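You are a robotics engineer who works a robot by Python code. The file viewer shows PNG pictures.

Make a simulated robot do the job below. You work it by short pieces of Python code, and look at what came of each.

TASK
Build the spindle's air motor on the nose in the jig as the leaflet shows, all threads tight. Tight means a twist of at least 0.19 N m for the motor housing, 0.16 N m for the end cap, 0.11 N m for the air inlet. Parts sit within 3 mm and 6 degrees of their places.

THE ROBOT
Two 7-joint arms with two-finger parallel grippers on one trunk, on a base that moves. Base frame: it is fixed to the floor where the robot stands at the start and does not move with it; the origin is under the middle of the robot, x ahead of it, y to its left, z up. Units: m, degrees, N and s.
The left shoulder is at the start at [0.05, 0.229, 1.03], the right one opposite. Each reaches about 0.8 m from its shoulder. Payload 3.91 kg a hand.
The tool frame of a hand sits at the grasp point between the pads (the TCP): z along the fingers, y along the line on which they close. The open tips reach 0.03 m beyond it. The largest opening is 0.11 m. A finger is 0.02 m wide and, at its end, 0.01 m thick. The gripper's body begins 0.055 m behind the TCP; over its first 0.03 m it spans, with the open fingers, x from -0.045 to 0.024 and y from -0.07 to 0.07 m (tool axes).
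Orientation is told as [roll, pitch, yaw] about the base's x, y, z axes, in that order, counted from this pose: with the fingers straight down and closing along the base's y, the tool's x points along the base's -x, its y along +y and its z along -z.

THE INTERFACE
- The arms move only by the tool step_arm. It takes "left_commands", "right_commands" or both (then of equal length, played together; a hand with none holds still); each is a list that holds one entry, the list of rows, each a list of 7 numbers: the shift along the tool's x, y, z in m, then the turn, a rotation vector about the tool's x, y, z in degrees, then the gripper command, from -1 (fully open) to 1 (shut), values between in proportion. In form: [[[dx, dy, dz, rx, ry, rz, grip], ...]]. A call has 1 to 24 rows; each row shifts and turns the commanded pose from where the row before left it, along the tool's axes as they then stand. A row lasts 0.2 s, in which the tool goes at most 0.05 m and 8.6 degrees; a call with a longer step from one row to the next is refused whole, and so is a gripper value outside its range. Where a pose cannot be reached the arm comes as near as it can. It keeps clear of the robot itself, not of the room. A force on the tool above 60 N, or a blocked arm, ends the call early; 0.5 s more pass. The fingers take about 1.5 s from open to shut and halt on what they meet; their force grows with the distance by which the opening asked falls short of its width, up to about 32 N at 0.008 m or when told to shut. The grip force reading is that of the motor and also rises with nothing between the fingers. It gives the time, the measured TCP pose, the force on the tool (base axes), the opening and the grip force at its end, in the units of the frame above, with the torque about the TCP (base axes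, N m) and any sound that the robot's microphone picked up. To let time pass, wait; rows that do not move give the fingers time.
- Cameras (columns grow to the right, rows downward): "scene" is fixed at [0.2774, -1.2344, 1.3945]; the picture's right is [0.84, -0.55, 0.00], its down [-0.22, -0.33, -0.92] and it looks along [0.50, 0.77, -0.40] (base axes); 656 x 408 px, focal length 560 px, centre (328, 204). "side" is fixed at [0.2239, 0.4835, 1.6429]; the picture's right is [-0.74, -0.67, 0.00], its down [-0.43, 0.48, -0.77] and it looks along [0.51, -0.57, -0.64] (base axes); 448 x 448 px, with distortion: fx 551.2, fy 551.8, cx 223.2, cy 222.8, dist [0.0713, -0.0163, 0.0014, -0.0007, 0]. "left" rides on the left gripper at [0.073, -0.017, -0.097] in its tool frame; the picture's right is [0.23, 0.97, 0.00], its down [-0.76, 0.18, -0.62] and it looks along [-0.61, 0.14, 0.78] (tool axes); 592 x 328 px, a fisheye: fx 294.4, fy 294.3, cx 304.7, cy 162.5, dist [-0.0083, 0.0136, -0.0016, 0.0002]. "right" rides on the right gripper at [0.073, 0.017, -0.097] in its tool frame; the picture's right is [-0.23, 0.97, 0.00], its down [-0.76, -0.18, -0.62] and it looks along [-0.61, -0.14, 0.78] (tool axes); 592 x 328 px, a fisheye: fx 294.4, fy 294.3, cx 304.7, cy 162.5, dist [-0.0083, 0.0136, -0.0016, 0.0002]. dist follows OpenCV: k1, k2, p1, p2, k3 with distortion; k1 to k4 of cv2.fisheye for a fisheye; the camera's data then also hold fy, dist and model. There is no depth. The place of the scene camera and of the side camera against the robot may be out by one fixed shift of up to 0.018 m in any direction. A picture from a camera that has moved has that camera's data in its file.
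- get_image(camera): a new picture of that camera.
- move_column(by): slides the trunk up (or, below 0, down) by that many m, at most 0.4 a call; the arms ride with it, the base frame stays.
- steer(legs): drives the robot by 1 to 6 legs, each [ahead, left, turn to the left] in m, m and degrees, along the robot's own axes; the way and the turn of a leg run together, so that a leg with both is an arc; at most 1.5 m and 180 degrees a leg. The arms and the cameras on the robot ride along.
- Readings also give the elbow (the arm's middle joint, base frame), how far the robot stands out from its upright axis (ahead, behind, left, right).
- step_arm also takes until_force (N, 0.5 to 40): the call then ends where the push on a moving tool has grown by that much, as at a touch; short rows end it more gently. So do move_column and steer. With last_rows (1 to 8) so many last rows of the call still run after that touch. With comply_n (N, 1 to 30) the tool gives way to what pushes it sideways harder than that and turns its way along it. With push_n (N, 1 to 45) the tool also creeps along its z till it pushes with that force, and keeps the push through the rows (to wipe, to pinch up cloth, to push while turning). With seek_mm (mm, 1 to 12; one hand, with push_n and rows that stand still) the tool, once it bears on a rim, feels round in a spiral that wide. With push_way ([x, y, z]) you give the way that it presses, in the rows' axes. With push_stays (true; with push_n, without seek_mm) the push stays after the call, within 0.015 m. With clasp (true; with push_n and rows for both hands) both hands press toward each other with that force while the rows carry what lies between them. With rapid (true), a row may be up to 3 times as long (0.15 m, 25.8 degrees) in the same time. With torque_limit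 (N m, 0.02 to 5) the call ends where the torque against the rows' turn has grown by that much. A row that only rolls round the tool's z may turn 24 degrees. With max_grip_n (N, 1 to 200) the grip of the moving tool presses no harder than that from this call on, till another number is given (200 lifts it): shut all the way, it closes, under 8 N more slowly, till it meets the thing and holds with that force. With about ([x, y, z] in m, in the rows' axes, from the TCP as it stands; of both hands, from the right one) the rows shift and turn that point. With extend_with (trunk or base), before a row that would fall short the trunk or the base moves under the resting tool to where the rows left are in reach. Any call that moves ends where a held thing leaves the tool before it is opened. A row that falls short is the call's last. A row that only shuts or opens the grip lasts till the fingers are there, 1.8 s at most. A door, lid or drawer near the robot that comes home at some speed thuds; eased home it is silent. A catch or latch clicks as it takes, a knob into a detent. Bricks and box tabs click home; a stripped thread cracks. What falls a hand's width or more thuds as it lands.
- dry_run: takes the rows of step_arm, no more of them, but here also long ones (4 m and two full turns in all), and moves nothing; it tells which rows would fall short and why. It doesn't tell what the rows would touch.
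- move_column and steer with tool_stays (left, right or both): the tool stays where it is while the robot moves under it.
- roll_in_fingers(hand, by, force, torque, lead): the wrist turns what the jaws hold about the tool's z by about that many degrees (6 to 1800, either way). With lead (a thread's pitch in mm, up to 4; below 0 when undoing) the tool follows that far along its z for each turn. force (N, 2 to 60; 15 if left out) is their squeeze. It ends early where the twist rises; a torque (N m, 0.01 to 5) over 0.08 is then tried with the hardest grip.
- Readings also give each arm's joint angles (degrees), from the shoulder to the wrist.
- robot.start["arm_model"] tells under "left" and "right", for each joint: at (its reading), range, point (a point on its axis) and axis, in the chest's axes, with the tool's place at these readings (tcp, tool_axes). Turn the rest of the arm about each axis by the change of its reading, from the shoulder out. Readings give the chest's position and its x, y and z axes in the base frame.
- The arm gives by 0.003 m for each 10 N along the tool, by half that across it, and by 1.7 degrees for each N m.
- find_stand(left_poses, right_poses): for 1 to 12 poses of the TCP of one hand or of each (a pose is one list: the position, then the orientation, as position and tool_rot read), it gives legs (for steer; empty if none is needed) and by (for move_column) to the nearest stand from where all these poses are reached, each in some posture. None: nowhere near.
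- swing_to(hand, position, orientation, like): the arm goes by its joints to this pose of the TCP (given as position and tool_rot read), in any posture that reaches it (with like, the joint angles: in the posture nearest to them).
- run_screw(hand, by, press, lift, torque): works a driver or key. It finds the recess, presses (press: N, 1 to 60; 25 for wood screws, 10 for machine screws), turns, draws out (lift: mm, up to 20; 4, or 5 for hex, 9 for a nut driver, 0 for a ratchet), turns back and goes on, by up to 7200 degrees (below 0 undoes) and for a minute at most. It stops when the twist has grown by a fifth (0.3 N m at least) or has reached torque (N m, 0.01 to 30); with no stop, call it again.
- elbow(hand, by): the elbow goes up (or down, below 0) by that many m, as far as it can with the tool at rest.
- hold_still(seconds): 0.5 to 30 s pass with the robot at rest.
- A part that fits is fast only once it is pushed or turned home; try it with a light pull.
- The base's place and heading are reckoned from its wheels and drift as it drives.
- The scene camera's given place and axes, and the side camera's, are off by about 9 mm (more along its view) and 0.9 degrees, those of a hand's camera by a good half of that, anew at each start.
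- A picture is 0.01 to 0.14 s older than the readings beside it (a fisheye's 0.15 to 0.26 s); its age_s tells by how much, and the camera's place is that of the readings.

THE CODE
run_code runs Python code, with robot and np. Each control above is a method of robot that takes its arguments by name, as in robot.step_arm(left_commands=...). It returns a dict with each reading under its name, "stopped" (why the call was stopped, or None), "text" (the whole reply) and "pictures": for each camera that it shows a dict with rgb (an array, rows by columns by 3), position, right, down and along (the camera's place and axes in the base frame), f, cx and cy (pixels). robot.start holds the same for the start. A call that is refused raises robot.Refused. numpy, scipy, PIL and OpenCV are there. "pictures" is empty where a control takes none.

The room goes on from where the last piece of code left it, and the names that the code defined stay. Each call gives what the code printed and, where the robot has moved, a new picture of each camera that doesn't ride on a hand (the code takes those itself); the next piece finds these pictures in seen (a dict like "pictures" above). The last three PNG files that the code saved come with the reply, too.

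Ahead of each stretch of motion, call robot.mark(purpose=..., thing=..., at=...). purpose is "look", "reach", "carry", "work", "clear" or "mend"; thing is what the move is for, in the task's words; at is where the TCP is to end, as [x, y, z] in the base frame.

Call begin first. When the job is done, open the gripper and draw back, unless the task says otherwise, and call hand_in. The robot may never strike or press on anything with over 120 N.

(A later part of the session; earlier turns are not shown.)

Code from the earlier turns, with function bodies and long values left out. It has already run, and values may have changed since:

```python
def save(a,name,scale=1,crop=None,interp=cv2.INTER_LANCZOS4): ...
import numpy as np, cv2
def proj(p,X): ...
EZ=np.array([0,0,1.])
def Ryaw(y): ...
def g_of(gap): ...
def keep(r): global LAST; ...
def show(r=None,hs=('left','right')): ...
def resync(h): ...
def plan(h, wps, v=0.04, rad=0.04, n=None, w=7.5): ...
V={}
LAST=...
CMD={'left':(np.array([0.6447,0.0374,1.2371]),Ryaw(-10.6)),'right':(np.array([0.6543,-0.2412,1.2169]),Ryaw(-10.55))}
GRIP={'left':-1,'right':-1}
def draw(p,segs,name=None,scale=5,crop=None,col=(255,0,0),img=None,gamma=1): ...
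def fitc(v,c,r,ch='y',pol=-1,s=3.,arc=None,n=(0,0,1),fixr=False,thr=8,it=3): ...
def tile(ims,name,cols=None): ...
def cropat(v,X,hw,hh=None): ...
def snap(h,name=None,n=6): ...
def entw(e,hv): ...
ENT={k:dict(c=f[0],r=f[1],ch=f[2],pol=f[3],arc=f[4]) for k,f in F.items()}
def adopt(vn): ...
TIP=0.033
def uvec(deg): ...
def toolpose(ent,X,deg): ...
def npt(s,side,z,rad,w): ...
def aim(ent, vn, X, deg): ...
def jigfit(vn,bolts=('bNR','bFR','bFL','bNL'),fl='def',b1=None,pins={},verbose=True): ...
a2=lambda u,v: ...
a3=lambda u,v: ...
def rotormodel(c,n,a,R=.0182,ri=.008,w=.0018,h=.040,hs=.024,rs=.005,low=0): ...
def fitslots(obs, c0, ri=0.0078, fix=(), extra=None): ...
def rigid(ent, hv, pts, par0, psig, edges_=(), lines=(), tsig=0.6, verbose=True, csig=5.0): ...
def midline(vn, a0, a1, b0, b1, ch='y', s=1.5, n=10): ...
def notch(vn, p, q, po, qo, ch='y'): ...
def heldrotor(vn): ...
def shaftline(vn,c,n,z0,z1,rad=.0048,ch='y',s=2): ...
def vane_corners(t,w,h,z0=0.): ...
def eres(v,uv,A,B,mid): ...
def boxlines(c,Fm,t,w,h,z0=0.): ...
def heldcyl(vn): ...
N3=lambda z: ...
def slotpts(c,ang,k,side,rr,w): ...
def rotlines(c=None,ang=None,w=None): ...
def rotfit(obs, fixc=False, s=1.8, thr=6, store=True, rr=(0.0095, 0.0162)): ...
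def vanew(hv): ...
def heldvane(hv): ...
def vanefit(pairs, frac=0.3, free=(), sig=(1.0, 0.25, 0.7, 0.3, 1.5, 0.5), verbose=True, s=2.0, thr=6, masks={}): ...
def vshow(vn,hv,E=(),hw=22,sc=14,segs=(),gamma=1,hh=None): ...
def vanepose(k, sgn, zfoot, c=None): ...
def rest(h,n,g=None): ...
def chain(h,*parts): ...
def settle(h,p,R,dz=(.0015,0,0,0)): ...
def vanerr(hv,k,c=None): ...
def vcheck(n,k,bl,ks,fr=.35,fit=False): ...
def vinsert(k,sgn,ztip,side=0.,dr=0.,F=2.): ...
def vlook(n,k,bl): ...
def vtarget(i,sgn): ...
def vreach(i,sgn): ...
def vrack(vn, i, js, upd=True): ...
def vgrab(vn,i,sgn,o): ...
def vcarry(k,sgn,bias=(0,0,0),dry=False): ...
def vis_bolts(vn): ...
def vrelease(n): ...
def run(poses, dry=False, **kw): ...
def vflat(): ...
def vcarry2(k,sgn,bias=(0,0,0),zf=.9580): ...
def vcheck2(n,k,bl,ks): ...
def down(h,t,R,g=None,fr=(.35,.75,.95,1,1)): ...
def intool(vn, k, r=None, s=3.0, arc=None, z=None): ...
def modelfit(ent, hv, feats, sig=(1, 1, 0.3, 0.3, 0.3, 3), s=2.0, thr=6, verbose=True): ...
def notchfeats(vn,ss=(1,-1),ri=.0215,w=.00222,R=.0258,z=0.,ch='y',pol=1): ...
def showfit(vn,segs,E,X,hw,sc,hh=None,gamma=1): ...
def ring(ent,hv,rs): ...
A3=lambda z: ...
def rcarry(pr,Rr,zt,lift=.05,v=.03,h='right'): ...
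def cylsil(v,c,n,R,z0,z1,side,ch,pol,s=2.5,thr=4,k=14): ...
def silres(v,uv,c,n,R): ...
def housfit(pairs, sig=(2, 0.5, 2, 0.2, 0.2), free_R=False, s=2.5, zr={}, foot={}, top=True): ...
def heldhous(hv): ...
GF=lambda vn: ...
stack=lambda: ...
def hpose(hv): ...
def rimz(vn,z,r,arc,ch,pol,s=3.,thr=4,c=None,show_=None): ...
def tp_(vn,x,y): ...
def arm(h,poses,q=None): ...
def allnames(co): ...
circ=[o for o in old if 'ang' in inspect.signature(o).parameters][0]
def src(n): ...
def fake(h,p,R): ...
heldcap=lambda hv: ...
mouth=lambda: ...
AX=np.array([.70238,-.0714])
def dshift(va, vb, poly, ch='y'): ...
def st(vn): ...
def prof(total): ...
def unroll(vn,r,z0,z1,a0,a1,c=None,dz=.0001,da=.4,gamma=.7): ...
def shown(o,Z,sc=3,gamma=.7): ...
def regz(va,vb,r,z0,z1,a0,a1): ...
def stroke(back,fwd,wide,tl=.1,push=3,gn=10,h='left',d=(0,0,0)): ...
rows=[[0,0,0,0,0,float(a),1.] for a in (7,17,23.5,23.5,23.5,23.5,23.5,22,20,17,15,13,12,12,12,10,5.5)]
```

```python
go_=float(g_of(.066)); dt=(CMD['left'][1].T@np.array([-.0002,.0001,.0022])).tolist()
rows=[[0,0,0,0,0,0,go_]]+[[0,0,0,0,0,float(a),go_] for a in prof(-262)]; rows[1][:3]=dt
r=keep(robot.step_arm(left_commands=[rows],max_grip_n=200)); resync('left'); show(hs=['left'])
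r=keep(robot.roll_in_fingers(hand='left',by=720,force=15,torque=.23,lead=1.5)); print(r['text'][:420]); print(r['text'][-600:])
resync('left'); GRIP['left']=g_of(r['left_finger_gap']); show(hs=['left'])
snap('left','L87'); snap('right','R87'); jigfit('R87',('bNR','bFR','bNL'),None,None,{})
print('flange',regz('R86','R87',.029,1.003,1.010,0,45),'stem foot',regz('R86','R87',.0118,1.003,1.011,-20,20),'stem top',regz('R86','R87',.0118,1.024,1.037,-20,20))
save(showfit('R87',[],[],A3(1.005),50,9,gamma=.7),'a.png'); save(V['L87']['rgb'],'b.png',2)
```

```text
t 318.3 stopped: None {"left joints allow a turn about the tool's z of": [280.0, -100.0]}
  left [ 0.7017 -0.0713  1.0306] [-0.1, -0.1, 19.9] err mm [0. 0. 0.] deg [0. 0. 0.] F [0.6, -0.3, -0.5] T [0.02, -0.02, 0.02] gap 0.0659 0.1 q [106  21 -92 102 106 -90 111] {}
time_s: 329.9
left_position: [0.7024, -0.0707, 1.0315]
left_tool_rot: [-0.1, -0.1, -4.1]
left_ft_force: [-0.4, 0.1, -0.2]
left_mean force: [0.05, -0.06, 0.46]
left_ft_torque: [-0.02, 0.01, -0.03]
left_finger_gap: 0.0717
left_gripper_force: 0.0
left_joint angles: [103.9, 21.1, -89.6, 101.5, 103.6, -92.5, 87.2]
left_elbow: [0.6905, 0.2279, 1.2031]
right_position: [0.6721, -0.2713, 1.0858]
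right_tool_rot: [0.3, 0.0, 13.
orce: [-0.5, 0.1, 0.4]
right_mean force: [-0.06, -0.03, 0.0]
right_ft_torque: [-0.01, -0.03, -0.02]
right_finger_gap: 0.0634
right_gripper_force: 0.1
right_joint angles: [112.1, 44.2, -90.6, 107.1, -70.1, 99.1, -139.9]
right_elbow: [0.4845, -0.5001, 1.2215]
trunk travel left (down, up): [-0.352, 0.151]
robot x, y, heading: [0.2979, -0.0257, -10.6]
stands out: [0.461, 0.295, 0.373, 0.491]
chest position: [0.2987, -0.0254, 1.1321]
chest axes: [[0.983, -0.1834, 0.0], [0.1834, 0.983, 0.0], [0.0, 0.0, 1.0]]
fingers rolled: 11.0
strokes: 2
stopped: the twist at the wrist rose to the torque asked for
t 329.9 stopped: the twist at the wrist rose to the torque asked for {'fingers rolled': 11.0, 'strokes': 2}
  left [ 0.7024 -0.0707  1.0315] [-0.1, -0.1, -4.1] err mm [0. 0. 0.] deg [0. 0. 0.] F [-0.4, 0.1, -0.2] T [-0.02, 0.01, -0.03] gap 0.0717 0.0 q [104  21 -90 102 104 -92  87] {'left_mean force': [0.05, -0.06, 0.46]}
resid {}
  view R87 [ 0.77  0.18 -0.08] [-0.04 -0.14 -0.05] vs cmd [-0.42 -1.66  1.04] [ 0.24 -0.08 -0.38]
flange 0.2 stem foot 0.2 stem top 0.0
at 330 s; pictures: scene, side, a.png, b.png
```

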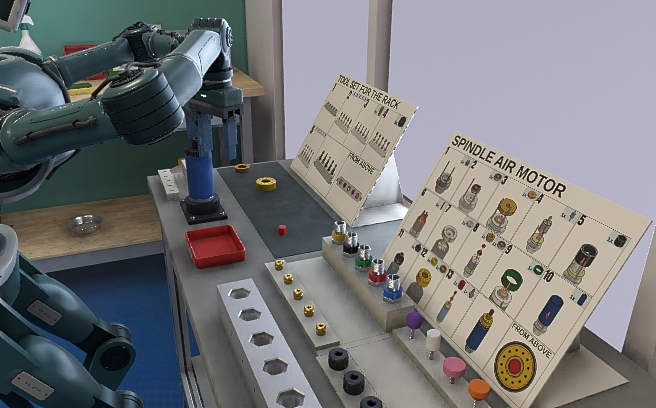

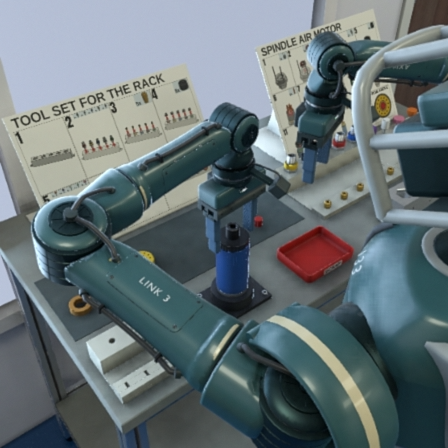

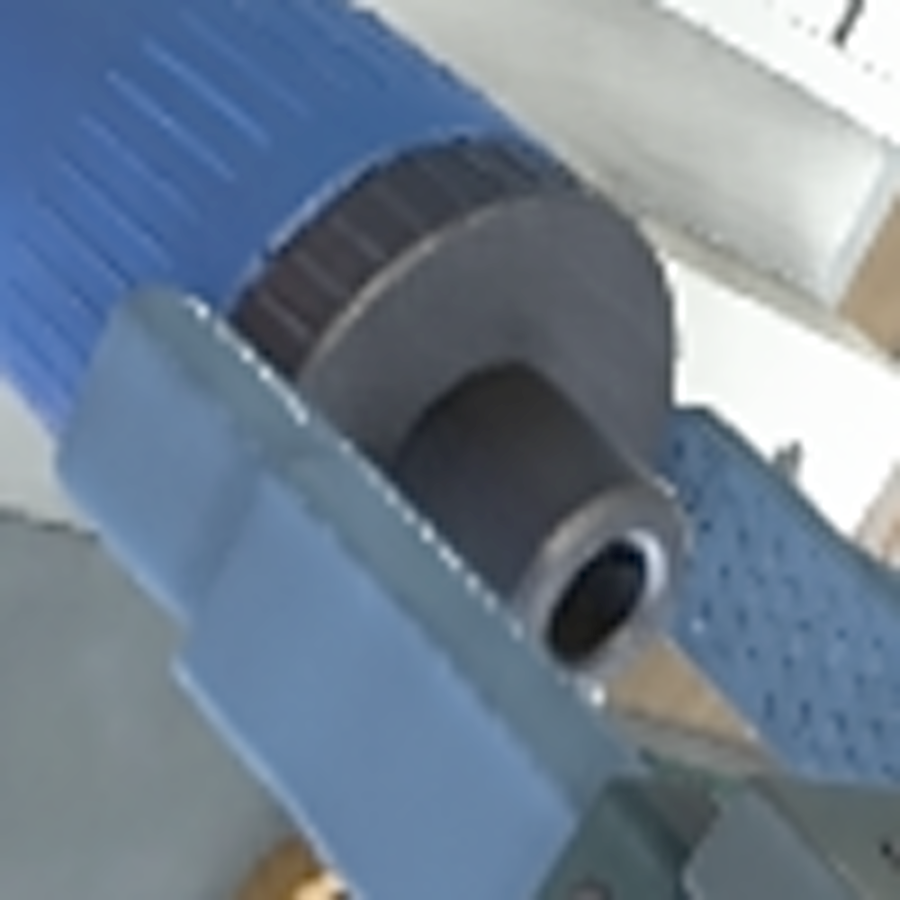

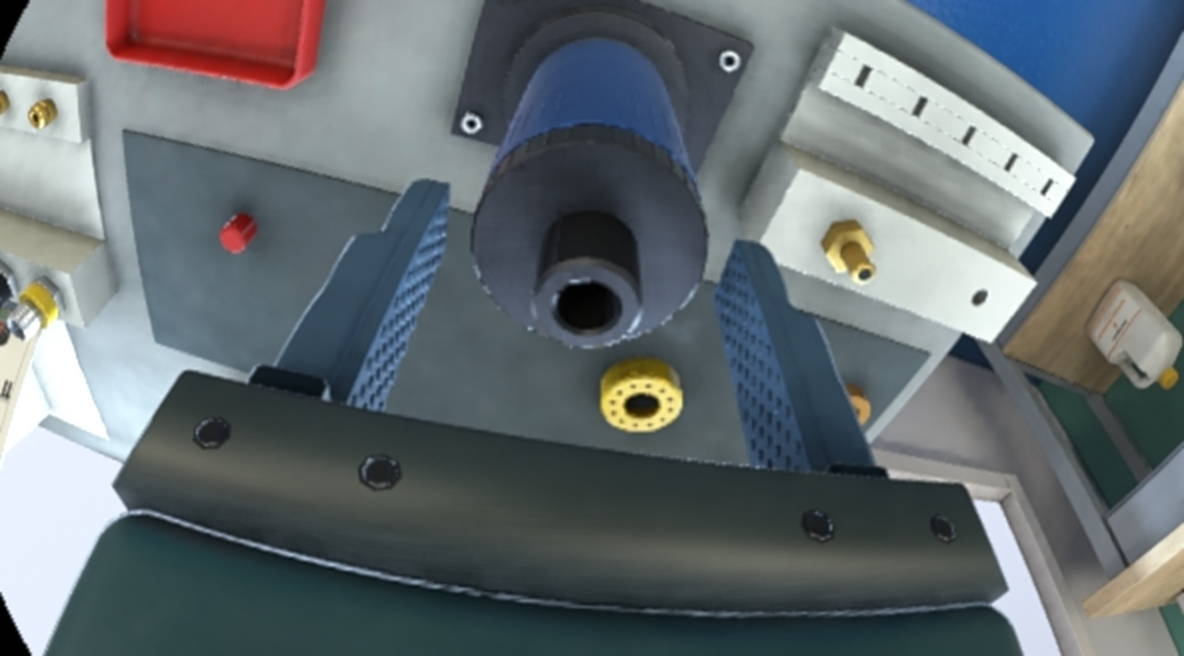

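```python
jigfit('L87',('bFR','bNL'),None,None,{})
print('hole z',rimz('R87',1.028,.0066,None,'y',1))
ims=[]
cF=ENT['felt']['c']; cM=ENT['muff']['c']
def seenby(X,h='L',n0=30):
    out=[]
    for vn,v in V.items():
        if vn[0]!=h: continue
        d=X-v['position']
        if d@v['along']<=0: continue
        u=proj(v,X)
        if 15<u[0]<577 and 15<u[1]<185+max(0,u[0]-100)*.14: out.append((round(float(np.linalg.norm(d)),3),vn,np.round(u).astype(int).tolist()))
    return sorted(out)
print(seenby(cF)[:14]); print(seenby(cM)[:14]); cI=np.array([.744,.058,.90]); print(seenby(cI)[:25])
def thumb(vn,X,half=.04,segs=(),S=400,gamma=.8):
    v=V[vn]; hw=int(np.clip(half/np.linalg.norm(v['position']-X)*294,12,100)); cr=cropat(v,X,hw); a=draw(v,list(segs),None,int(np.ceil(S/(2*hw))),cr,gamma=gamma); a=cv2.resize(a,(S,S),interpolation=cv2.INTER_AREA); cv2.putText(a,vn,(5,20),0,.7,(255,0,0),2); return a
tile([thumb(x[1],cF,segs=[circ(cF,.0207),circ(cF,.0119)]) for x in seenby(cF)[:4]]+[thumb(x[1],cM,segs=[circ(cM,.0256),circ(cM,.0119)]) for x in seenby(cM)[:4]],'a.png',4)
tile([shown(*unroll('R86',.029,.986,1.016,-10,70)),shown(*unroll('R87',.029,.986,1.016,-70,10))],'b.png')
```

```text
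resid {}
  view L87 [ 0.1  -0.47 -0.25] [-0.05 -0.01 -0.04] vs cmd [ 0.38 -0.71 -0.07] [-0.07 -0.06 -0.04]
hole z (np.float64(1029.07), 169)
[(0.18, 'L57', [414, 182]), (0.18, 'L58', [414, 182]), (0.192, 'L56', [405, 163]), (0.199, 'L4', [393, 214]), (0.2, 'L5', [394, 213]), (0.27, 'L3', [368, 141]), (0.302, 'L22', [267, 187]), (0.325, 'L12', [341, 190]), (0.325, 'L13', [341, 190]), (0.325, 'L14', [341, 189]), (0.325, 'L15', [341, 189]), (0.325, 'L17', [342, 190]), (0.325, 'L7', [342, 188]), (0.325, 'L8', [342, 190])]
[(0.179, 'L57', [164, 185]), (0.179, 'L58', [164, 185]), (0.193, 'L56', [173, 164]), (0.314, 'L48', [510, 75]), (0.314, 'L49', [512, 75]), (0.329, 'L47', [499, 68]), (0.33, 'L2', [207, 55]), (0.331, 'L46', [498, 68]), (0.342, 'L7', [211, 191]), (0.343, 'L12', [210, 193]), (0.343, 'L13', [210, 193]), (0.343, 'L14', [211, 192]), (0.343, 'L15', [211, 192]), (0.343, 'L16', [211, 193])]
[(0.186, 'L23', [121, 75]), (0.2, 'L12', [243, 89]), (0.2, 'L13', [243, 89]), (0.2, 'L14', [244, 87]), (0.2, 'L15', [244, 88]), (0.2, 'L17', [243, 88]), (0.2, 'L7', [244, 87]), (0.2, 'L8', [244, 89]), (0.201, 'L16', [244, 89]), (0.211, 'L21', [499, 149]), (0.215, 'L22', [146, 57]), (0.219, 'L29', [255, 115]), (0.219, 'L30', [255, 115]), (0.232, 'L27', [111, 178]), (0.239, 'L38', [464, 55]), (0.24, 'L39', [465, 56]), (0.244, 'L26', [458, 149]), (0.248, 'L61', [249, 71]), (0.248, 'L62', [249, 71]), (0.248, 'L63', [249, 71]), (0.248, 'L64', [249, 71]), (0.248, 'L67', [249, 70]), (0.248, 'L68', [249, 70]), (0.251, 'L20', [466, 99]), (0.253, 'L75', [466, 78])]
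at 330 s; pictures: a.png, b.png
```

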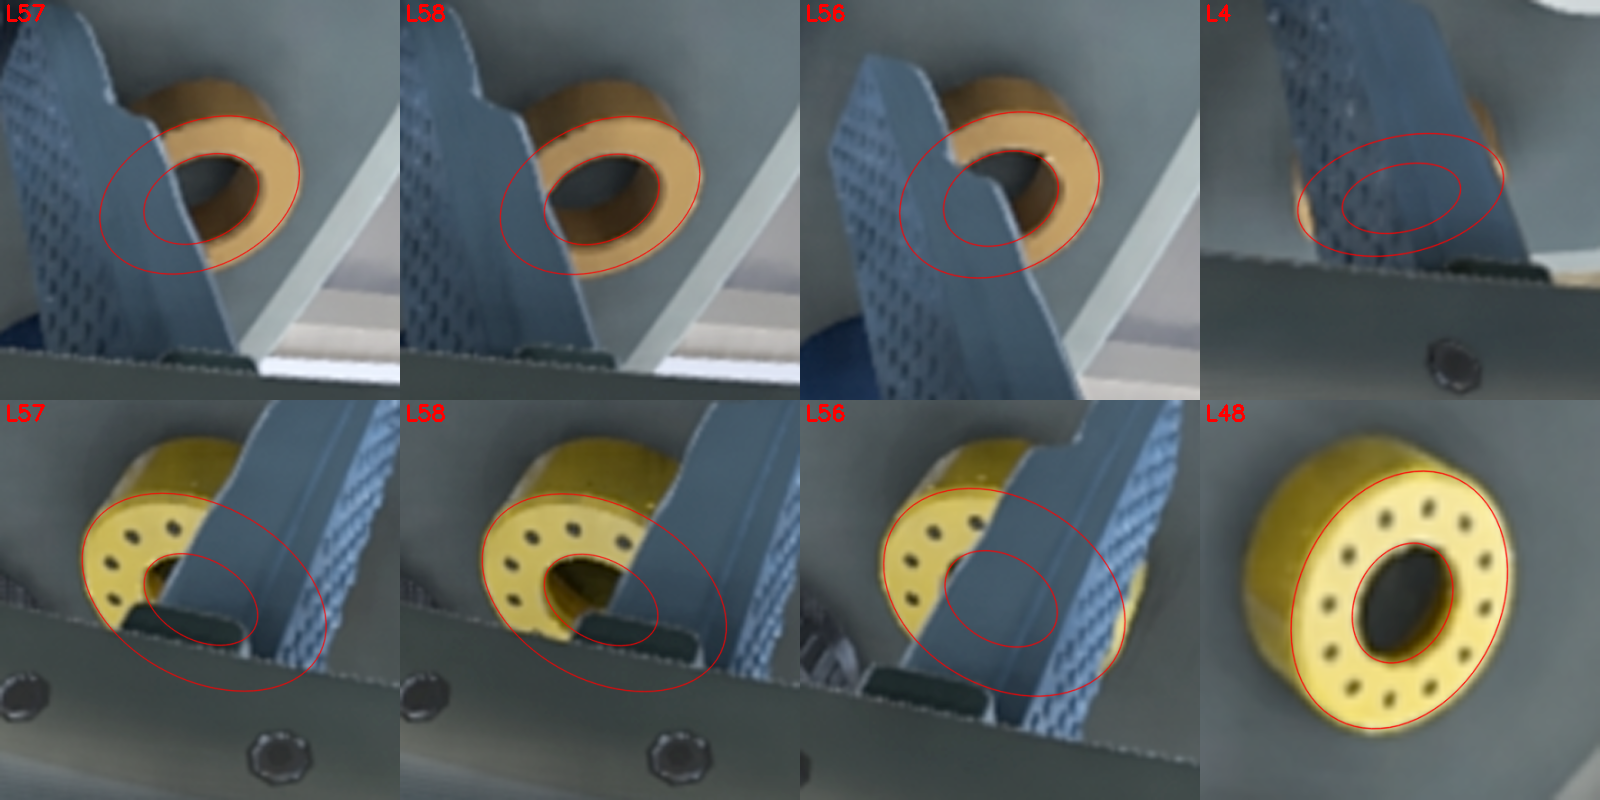

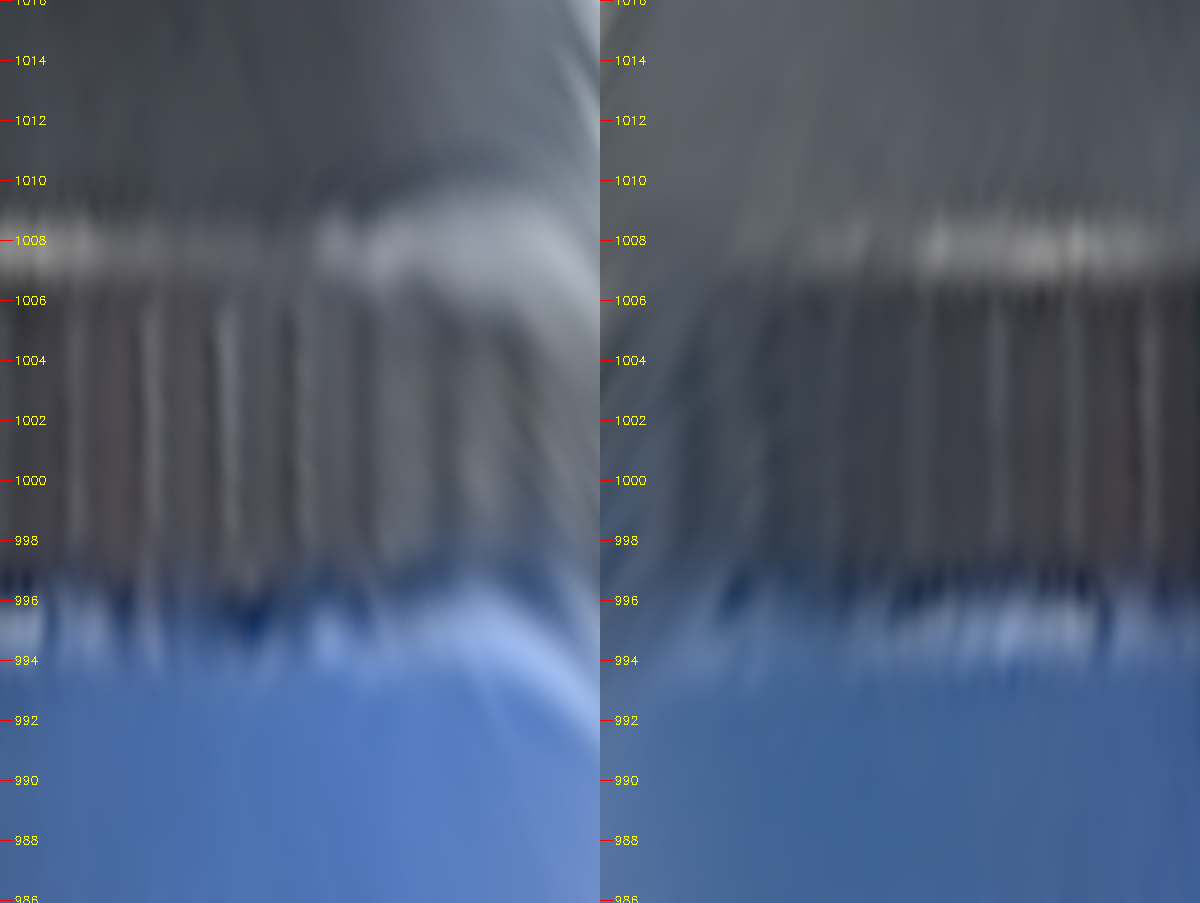

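```python
adopt('L87'); q=CMD['left'][0].copy()
hf=cF+[0,0,TIP+.011]
Lf=chain('left',lambda:plan('left',[(q+[0,0,.018],None,None),(q+[.022,.008,.046],None,None),(np.r_[(q*.45+hf*.55)[:2],1.03],-24,.057),(hf+[0,0,.035],-30,None),(hf,None,None)],v=.034,rad=[.012,.02,.06,.03]))
Lf=Lf+[Lf[-1]]*2
for p,R,g_ in Lf:
    d=R.T@(A3(1.0285)-p); print(np.round(d*1e3).astype(int),round(g_,2),end=' | ')
print(len(Lf)); run({'left':list(Lf)},dry=True)
print([ (np.round(q_).astype(int).tolist()) for q_,_ in arm('left',Lf)][::3])
```

```text
[ 2 -1 21] -0.3 | [ 21 -12  43] -0.3 | [ 36 -36  39] -0.04 | [ 46 -66  28] -0.04 | [ 52 -98  17] -0.04 | [  54 -130    4] -0.04 | [  55 -160  -11] -0.04 | [  59 -188  -28] -0.04 | [  62 -214  -46] -0.04 | [  64 -241  -65] -0.04 | [  63 -266  -87] -0.04 | [  65 -274 -110] -0.04 | [  65 -274 -122] -0.04 | [  65 -274 -122] -0.04 | [  65 -274 -122] -0.04 | 15
every row is in reach
[[105, 21, -88, 100, 105, -94, 86], [104, 29, -88, 95, 103, -97, 65], [100, 37, -91, 91, 98, -95, 40], [95, 41, -93, 81, 93, -90, 22], [89, 40, -95, 74, 91, -84, 14]]
at 330 s; pictures: scene, side
```

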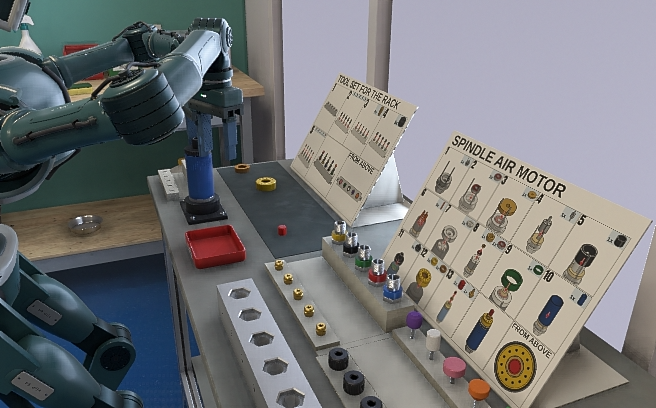

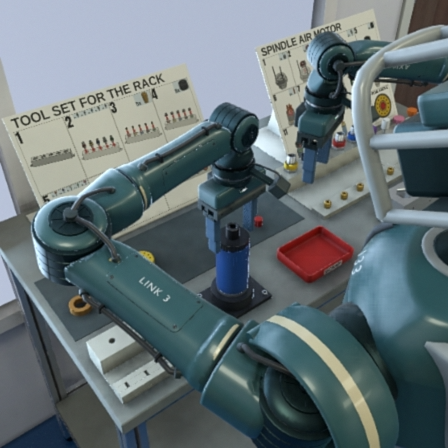

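```python
robot.mark(purpose='reach',thing='felt ring',at=[float(cF[0]),float(cF[1]),.8865])
r=run({'left':list(Lf)}); show(hs=['left'])
v=snap('left','L88')
res=[]
for z,r_,ch,pol,arc in [(.862,.0207,'R',-1,[(70,290)]),(.862,.0207,'R',-1,None),(.862,.0119,'R',1,None),(.849,.0207,'ye',-1,[(-60,60)])]:
    c_,rr,uv,rms=fitc(v,np.r_[cF[:2],z],r_,ch,pol,3,arc,thr=4,fixr=z<.85); print(z,ch,np.round(c_*1e3,2),round(rr*1e3,2),len(uv),round(rms,2),np.round(v['tR'].T@(c_-v['tp'])*1e3,2)); res.append(circ(c_,rr))
draw(v,res,'a.png',8,cropat(v,cF,65,55)); save(v['rgb'],'b.png',2)
```

```text
t 333.0 stopped: None {"left joints allow a turn about the tool's z of": [180.0, -150.0]}
  left [0.895  0.132  0.9067] [0.3, 0.1, -29.9] err mm [-1.2 -1.4  0.6] deg [ 0.31 -0.06  0.1 ] F [-1.0, 0.6, 0.4] T [-0.02, 0.02, 0.01] gap 0.0569 0.2 q [ 89  40 -94  74  90 -85  15] {'left_mean force': [-0.09, -0.01, -0.11]}
0.862 R [896.76 132.09 862.  ] 20.93 69 0.2 [-1.42 -0.84 44.4 ]
0.862 R [896.8  132.12 862.  ] 20.91 105 0.25 [-1.44 -0.79 44.4 ]
0.862 R [896.42 132.07 862.  ] 12.13 100 0.2 [-1.14 -1.02 44.4 ]
0.849 ye [896.78 131.85 849.  ] 20.7 40 0.19 [-1.59 -1.1  57.4 ]
at 333 s; pictures: scene, side, a.png, b.png
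```

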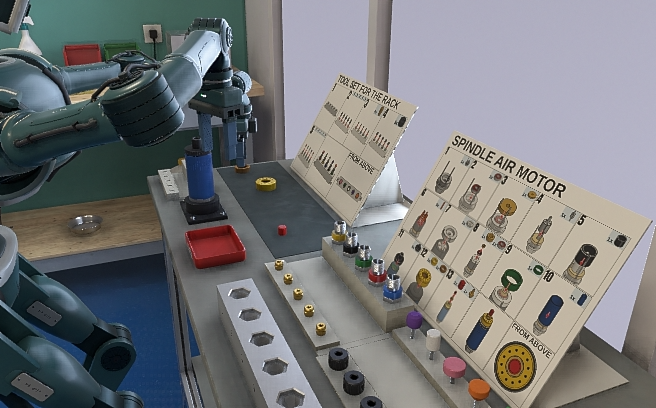

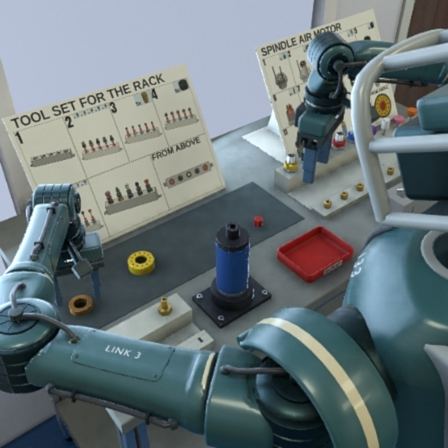

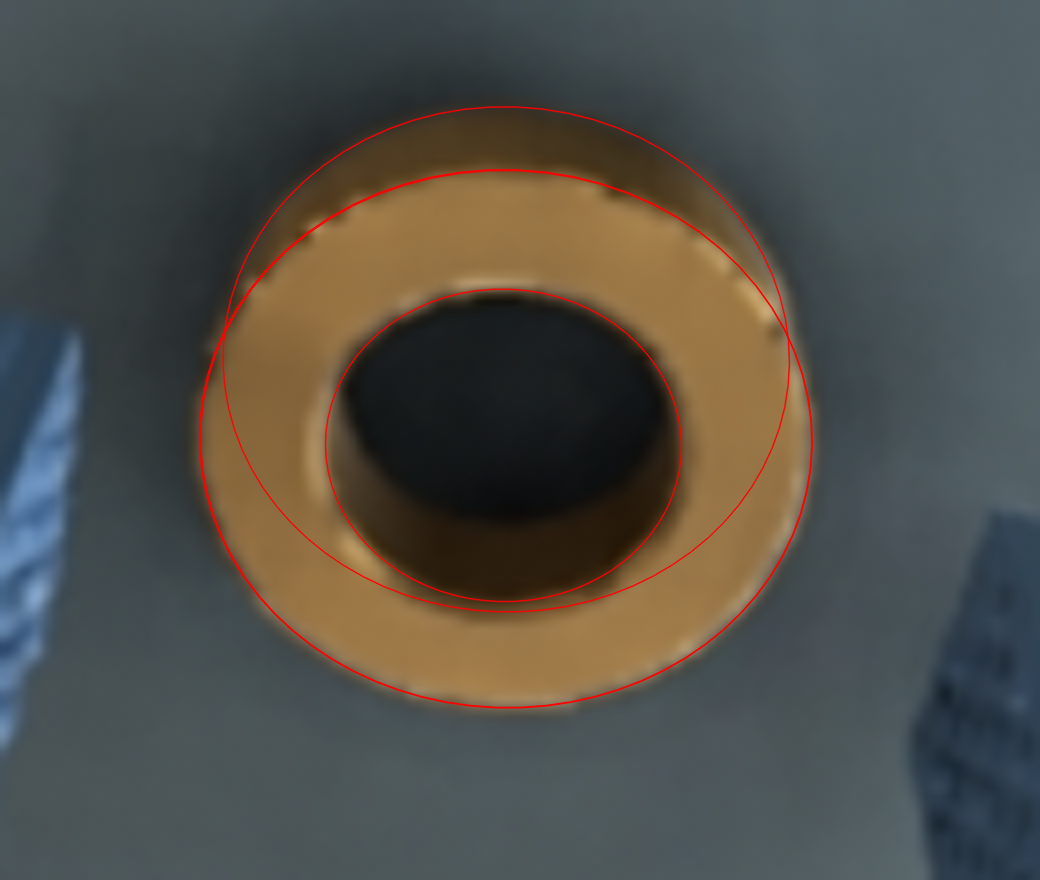

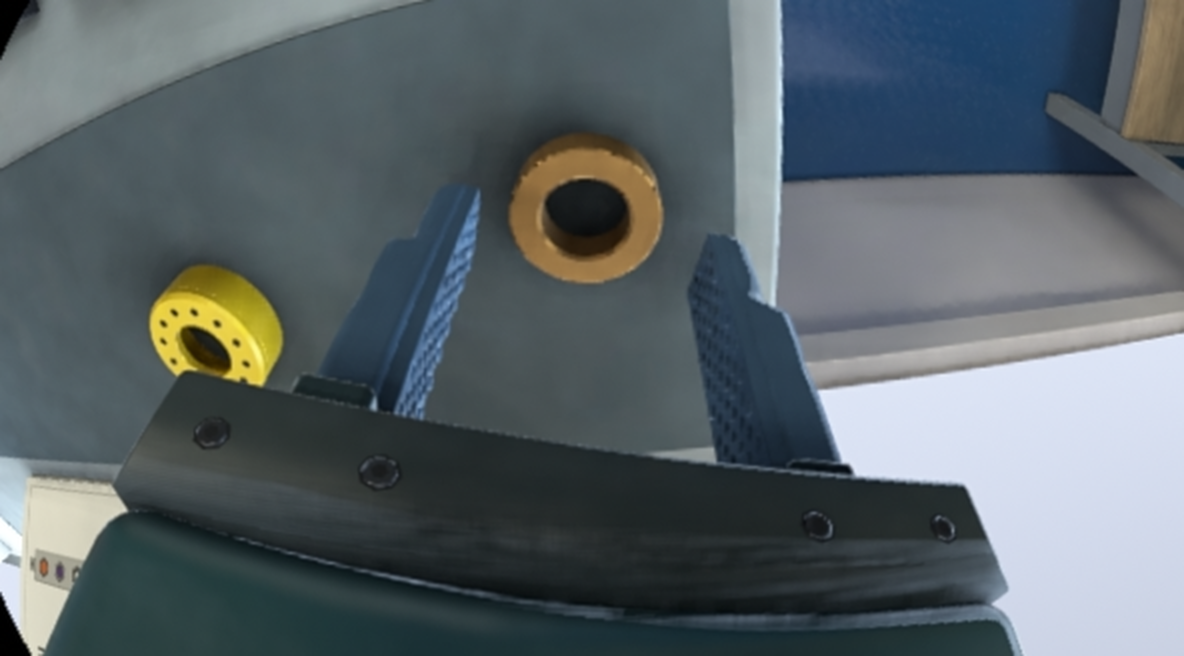

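```python
cF=np.array([.8967,.1321,.862])
t=CMD['left'][0]+(np.r_[cF[:2],.886]-v['tp']); t[:2]-=.4*(t-CMD['left'][0])[:2]*0; print(t,v['tp'])
r=run({'left':down('left',t,Ryaw(-30))}); show(hs=['left'])
v=snap('left','L89')
c_,rr,uv,rms=fitc(v,cF,.0209,'R',-1,3,[(-70,70),(110,250)],thr=4); print(np.round(c_*1e3,2),round(rr*1e3,2),len(uv),round(rms,2),np.round(v['tR'].T@(c_-v['tp'])*1e3,2))
d=v['tR'].T@(c_-v['tp'])
if abs(d[0])<.0015 and abs(d[1])<.0025:
    r=run({'left':rest('left',1,1.)},max_grip_n=12); show(hs=['left'])
    v=snap('left','L90'); res=[]
    for z,r_,ch,pol,arc in [(.862,.0209,'R',-1,[(-70,70),(110,250)]),(.862,.0121,'R',1,None),(.849,.0207,'ye',-1,[(-50,50)])]:
        c_,rr,uv,rms=fitc(v,np.r_[v['tp'][:2],z],r_,ch,pol,3,arc,thr=4,fixr=z<.85); print(z,ch,np.round(c_*1e3,2),round(rr*1e3,2),len(uv),round(rms,2),np.round(v['tR'].T@(c_-v['tp'])*1e3,2)); res.append(circ(c_,rr))
    draw(v,res,'a.png',7,cropat(v,cF,75,60))
```

```text
[0.897  0.1323 0.8857] [0.8959 0.1333 0.9064]
t 334.1 stopped: None {"left joints allow a turn about the tool's z of": [180.0, -150.0]}
  left [0.896  0.1317 0.8859] [0.3, 0.1, -29.9] err mm [-1.  -0.6  0.2] deg [ 0.31 -0.06  0.1 ] F [0.2, 1.2, 0.9] T [-0.01, -0.01, 0.03] gap 0.0569 0.1 q [ 87  40 -95  73  89 -83  14] {}
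[895.68 132.58 862.  ] 20.9 77 0.2 [ 0.38 -0.29 23.77]
t 336.0 stopped: None {"left joints allow a turn about the tool's z of": [180.0, -150.0]}
  left [0.896  0.1316 0.8858] [0.3, 0.1, -29.9] err mm [-1.  -0.7  0.1] deg [ 0.31 -0.06  0.1 ] F [0.0, 0.5, -0.3] T [0.01, 0.01, -0.03] gap 0.0416 9.3 q [ 87  40 -94  73  89 -83  14] {'left_mean force': [0.14, 0.08, 0.02]}
0.862 R [896.46 132.44 862.  ] 21.05 78 0.2 [-0.32  0.07 23.67]
0.862 R [896.16 132.5  862.  ] 12.09 113 0.19 [-0.03 -0.02 23.67]
0.849 ye [896.6  132.23 849.  ] 20.7 34 0.19 [-0.57 -0.11 36.67]
at 336 s; pictures: scene, side, a.png
```

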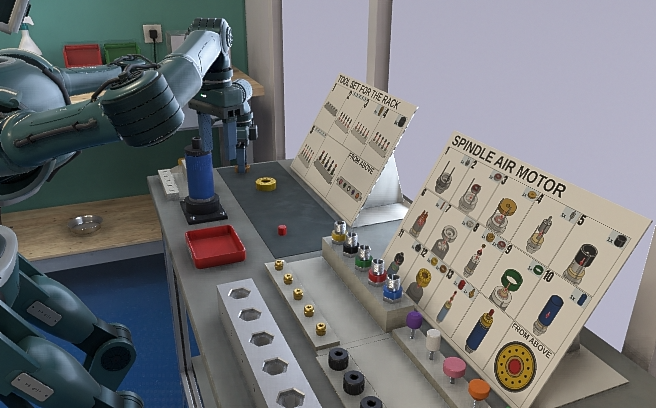

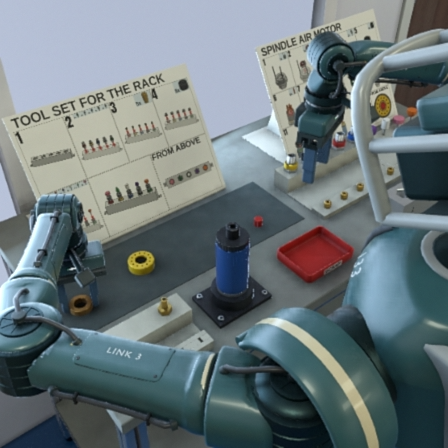

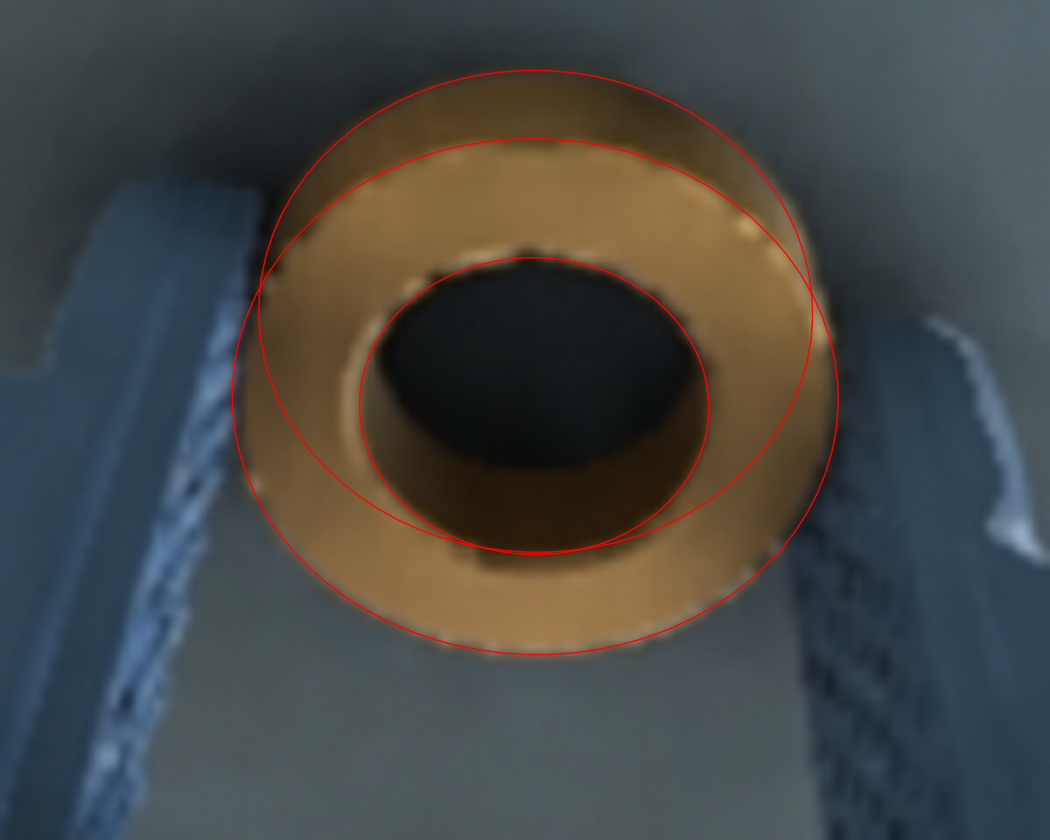

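```python
def held(name,vn,c):
    nz=V[vn]['tR'].T@EZ; nz[1]*=.4; nz/=np.linalg.norm(nz); a=np.array([1.,0,0])-nz*nz[0]
    ENT[name]=dict(hand=V[vn]['hand'],c=np.array(c),n=nz,a=a/np.linalg.norm(a),r=None)
held('hf','L90',[-.0003,.00005,.0237])
ZS=1.0288
pl,Rl=toolpose('hf',A3(ZS+.004+.013),180-30.); print(pl)
def lcarry(pl,Rl,lift=.05,v=.032,over=.018):
    q=CMD['left'][0].copy()
    return chain('left',lambda:[(q+[0,0,z],CMD['left'][1],1.) for z in(.003,.011)],lambda:plan('left',[(q+[0,0,lift],None,None),(np.r_[(q*.42+pl*.58)[:2],pl[2]+over],Rl,None),(np.r_[pl[:2],pl[2]+.010],None,None)],v=v,rad=[.035,.06]))+settle('left',pl,Rl,(.003,0,0,0))
Lc=lcarry(pl,Rl)
for a in Lc: print('r %.3f foot %.3f'%(np.linalg.norm(a[0][:2]-AX),a[0][2]-.037),end=' | ')
robot.mark(purpose='carry',thing='felt ring',at=[float(pl[0]),float(pl[1]),float(pl[2]-.026)])
r=run({'left':list(Lc)}); show(hs=['left'])
snap('left','L91'); snap('right','R91'); jigfit('R91',('bNR','bFR','bNL'),None,None,{})
heldfelt=lambda hv:ring('hf',hv,[(0,.021),(0,.0123),(-.013,.021),(-.013,.0123)])
stem=lambda:[circ(A3(ZS),.0118),circ(A3(ZS),.0066),circ(A3(1.0068),.0118),circ(A3(1.0068),.0287)]
save(draw(V['L91'],heldfelt('L91')+stem()+[ENT[b]['c'] for b in('bNR','bFR','bFL','bNL')],None,5,(200,0,400,200),gamma=.7),'a.png',1)
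tile([showfit('R91',s_,[],A3(1.025),45,10,gamma=.7) for s_ in(heldfelt('L91')+stem(),[])],'b.png')
```

```text
[ 0.7021 -0.0714  1.0695]
r 0.282 foot 0.852 | r 0.282 foot 0.860 | r 0.281 foot 0.876 | r 0.272 foot 0.903 | r 0.253 foot 0.925 | r 0.232 foot 0.945 | r 0.210 foot 0.965 | r 0.189 foot 0.985 | r 0.167 foot 1.005 | r 0.145 foot 1.023 | r 0.120 foot 1.037 | r 0.092 foot 1.045 | r 0.062 foot 1.047 | r 0.033 foot 1.045 | r 0.011 foot 1.043 | r 0.000 foot 1.043 | r 0.000 foot 1.036 | r 0.000 foot 1.033 | r 0.000 foot 1.033 | r 0.000 foot 1.033 | t 340.2 stopped: None {"left joints allow a turn about the tool's z of": [230.0, -150.0]}
  left [ 0.7016 -0.0719  1.0705] [0.0, 0.2, -29.8] err mm [-0.5 -0.5  1. ] deg [-0.06  0.13  0.2 ] F [0.0, 0.9, -0.9] T [0.02, -0.01, 0.02] gap 0.0416 9.3 q [106  20 -85  98 107 -98  61] {'left_mean force': [-0.05, -0.12, -0.62]}
resid {}
  view R91 [ 0.75  0.18 -0.07] [-0.04 -0.13 -0.05] vs cmd [-0.39 -1.65  1.  ] [ 0.24 -0.08 -0.38]
at 340 s; pictures: scene, side, a.png, b.png
```

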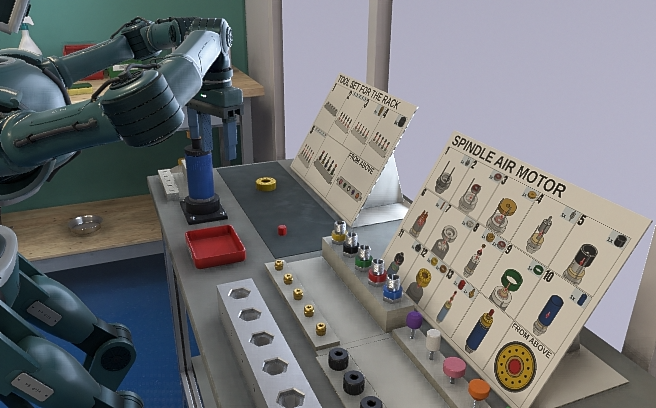

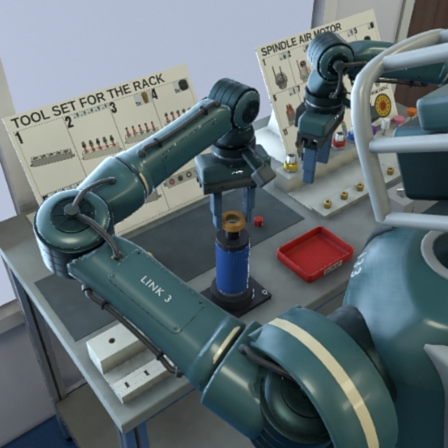

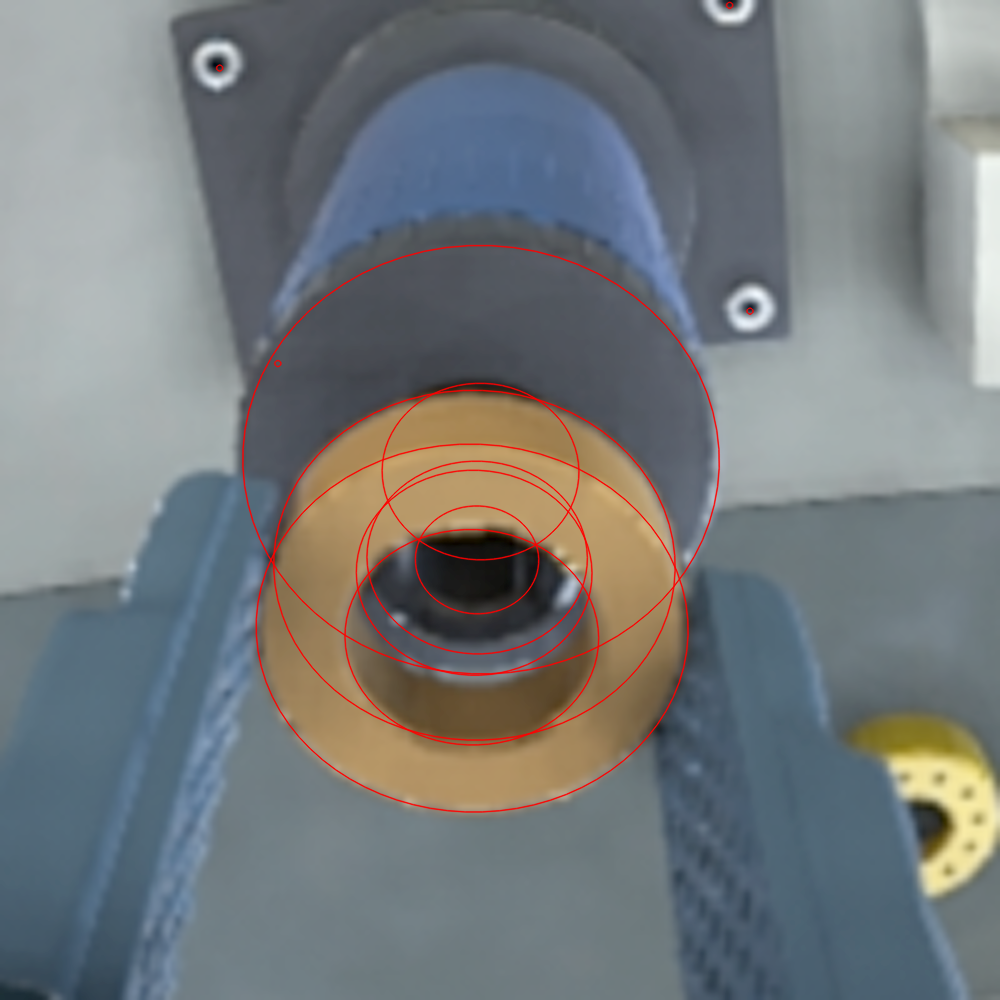

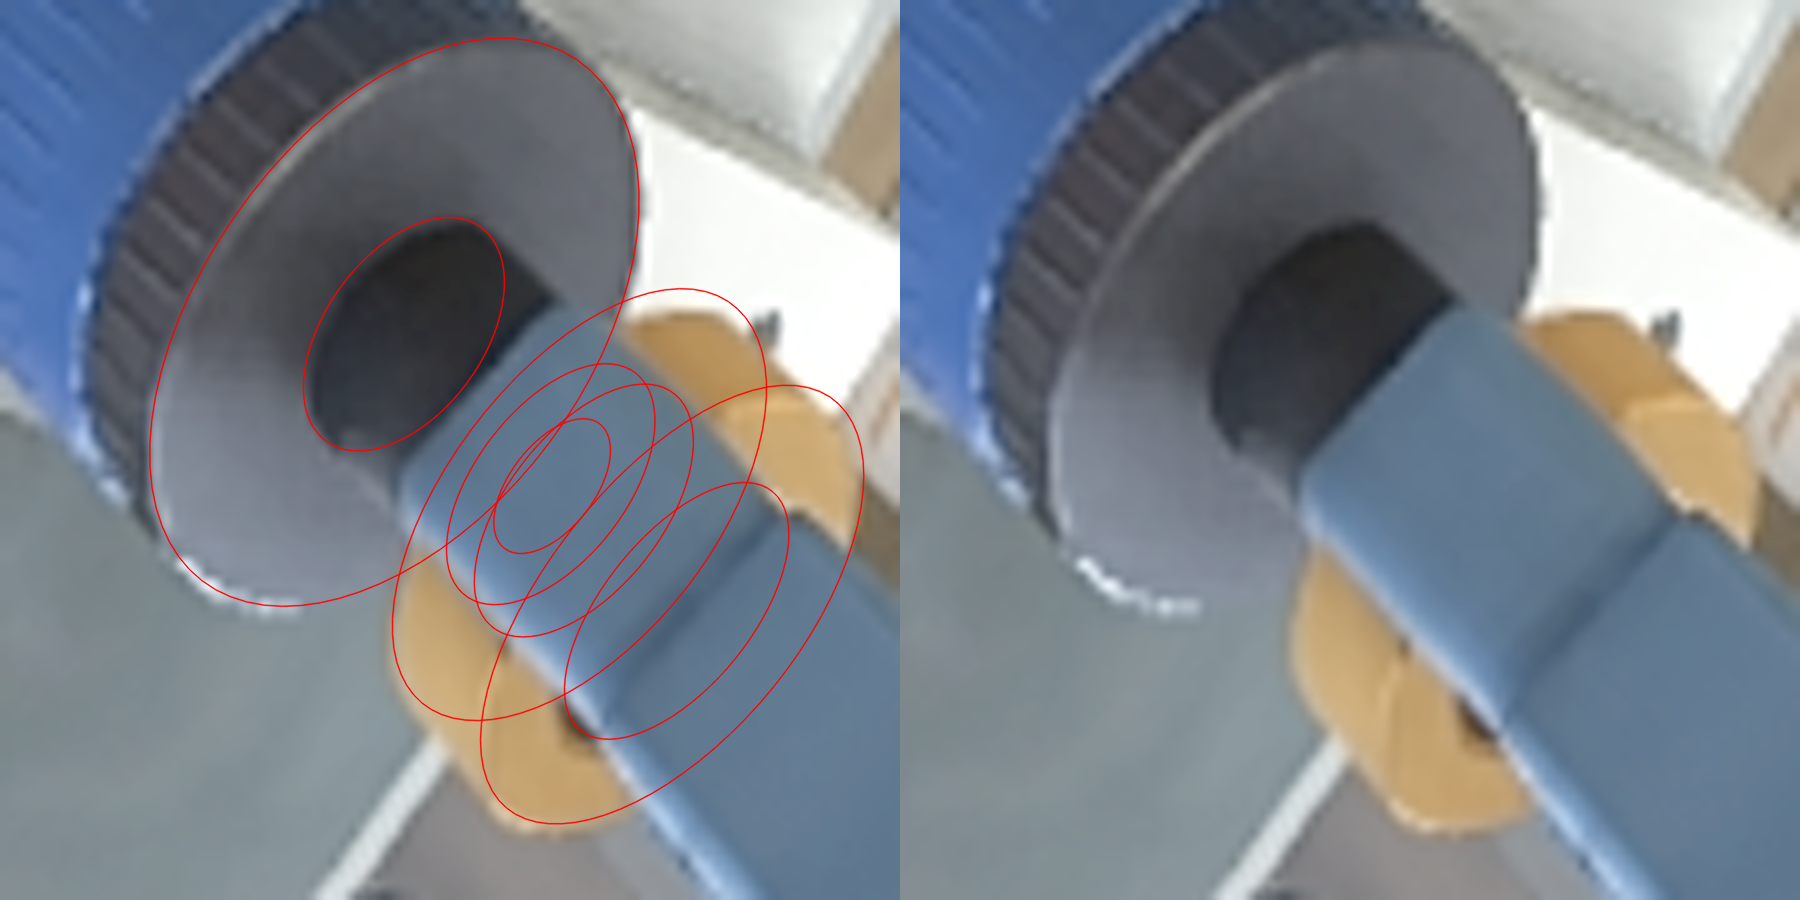

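```python
jigfit('L91',('bNR','bFL'),None,None,{})
def hp(ent,vn,h):
    c,n=entw(ENT[ent],V[vn]); print(ent,'top',np.round(c*1e3,2),'foot',np.round((c-h*n)*1e3,2),'lean',np.round(np.degrees(n[:2]),2))
hp('hf','L91',.013)
for vn in('R87','R91'):
    for sd in(1,-1):
        uv=cylsil(V[vn],A3(.9935),EZ,.030,-.06,-.005,sd,'bg',-1); print(vn,sd,np.round(np.median(silres(V[vn],uv,A3(.9935),EZ,.030)),2))
for sd in(1,-1):
    uv=cylsil(V['L91'],A3(.9935),EZ,.030,-.085,-.02,sd,'bg',-1); print('L91',sd,np.round(np.median(silres(V['L91'],uv,A3(.9935),EZ,.030)),2))
ENT['ws']=dict(c=A3(ZS),n=EZ.copy(),a=uvec(150.),r=None)
E1=modelfit('ws',None,[('L87','rim',(0,0,0),.0066,[(-40,40),(140,220)],'y',1),('R87','rim',(0,0,0),.0066,None,'y',1),('L87','rim',(0,0,-.022),.0118,[(-45,45)],'y',1),('R87','rim',(0,0,-.022),.0118,[(-70,10)],'y',1),('R91','rim',(0,0,-.022),.0118,[(-70,70)],'y',1)],sig=(.5,.5,1,.01,.01,.01),thr=3)
sv=dict(ENT['hf'])
E2=modelfit('hf','L91',[('L91','rim',(0,0,0),.021,[(110,250)],'ye',-1),('L91','rim',(0,0,-.013),.0207,[(-60,60)],'ye',-1),('R91','rim',(0,0,-.013),.0207,[(-80,-40),(40,80)],'ye',-1),('R91','rim',(0,0,0),.021,[(-125,-95),(95,125)],'ye',-1)],sig=(.5,.2,.7,.2,.5,.01),thr=4)
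hp('hf','L91',.013)
c,n=entw(ENT['hf'],V['L91'])
for sd in(1,-1):
    uv=cylsil(V['R91'],c,n,.021,-.011,-.002,sd,'ye',-1); print('felt sil',sd,np.round(np.median(silres(V['R91'],uv,c,n,.021)),2))
tile([showfit('L91',heldfelt('L91'),E1+E2,A3(1.035),55,8,gamma=.7),showfit('R91',heldfelt('L91'),E1+E2,A3(1.025),44,10,gamma=.7)],'a.png')
```

```text
resid {}
  view L91 [ 0.51  0.02 -0.25] [ 0.   -0.07 -0.03] vs cmd [0.01 0.01 0.18] [-0.08  0.05  0.23]
hf top [ 702.37  -71.42 1045.98] foot [ 702.36  -71.44 1032.98] lean [0.05 0.08]
R87 1 -0.59
R87 -1 -0.33
R91 1 -0.49
R91 -1 -0.29
L91 1 -0.3
L91 -1 -0.2
ws c [ 702.32  -71.31 1029.39] dx [-0.06  0.09  0.59 -0.    0.    0.  ] sd [0.05 0.07 0.08 0.01 0.01 0.01] res [('L', 0.4, 0.71), ('R', 0.0, 0.4), ('L', -0.1, 0.19), ('R', -0.27, 0.16), ('R', -0.1, 0.15)]
hf c [-0.3   0.06 23.71] dx [ 0.    0.01  0.01  0.15  0.34 -0.  ] sd [0.05 0.05 0.06 0.19 0.26 0.01] res [('L', -0.21, 0.19), ('L', 0.0, 0.15), ('R', -0.38, 0.36), ('R', 0.18, 0.35)]
hf top [ 702.37  -71.41 1045.97] foot [ 702.41  -71.49 1032.97] lean [-0.17  0.37]
felt sil 1 0.38
felt sil -1 -0.46
at 340 s; pictures: a.png
```

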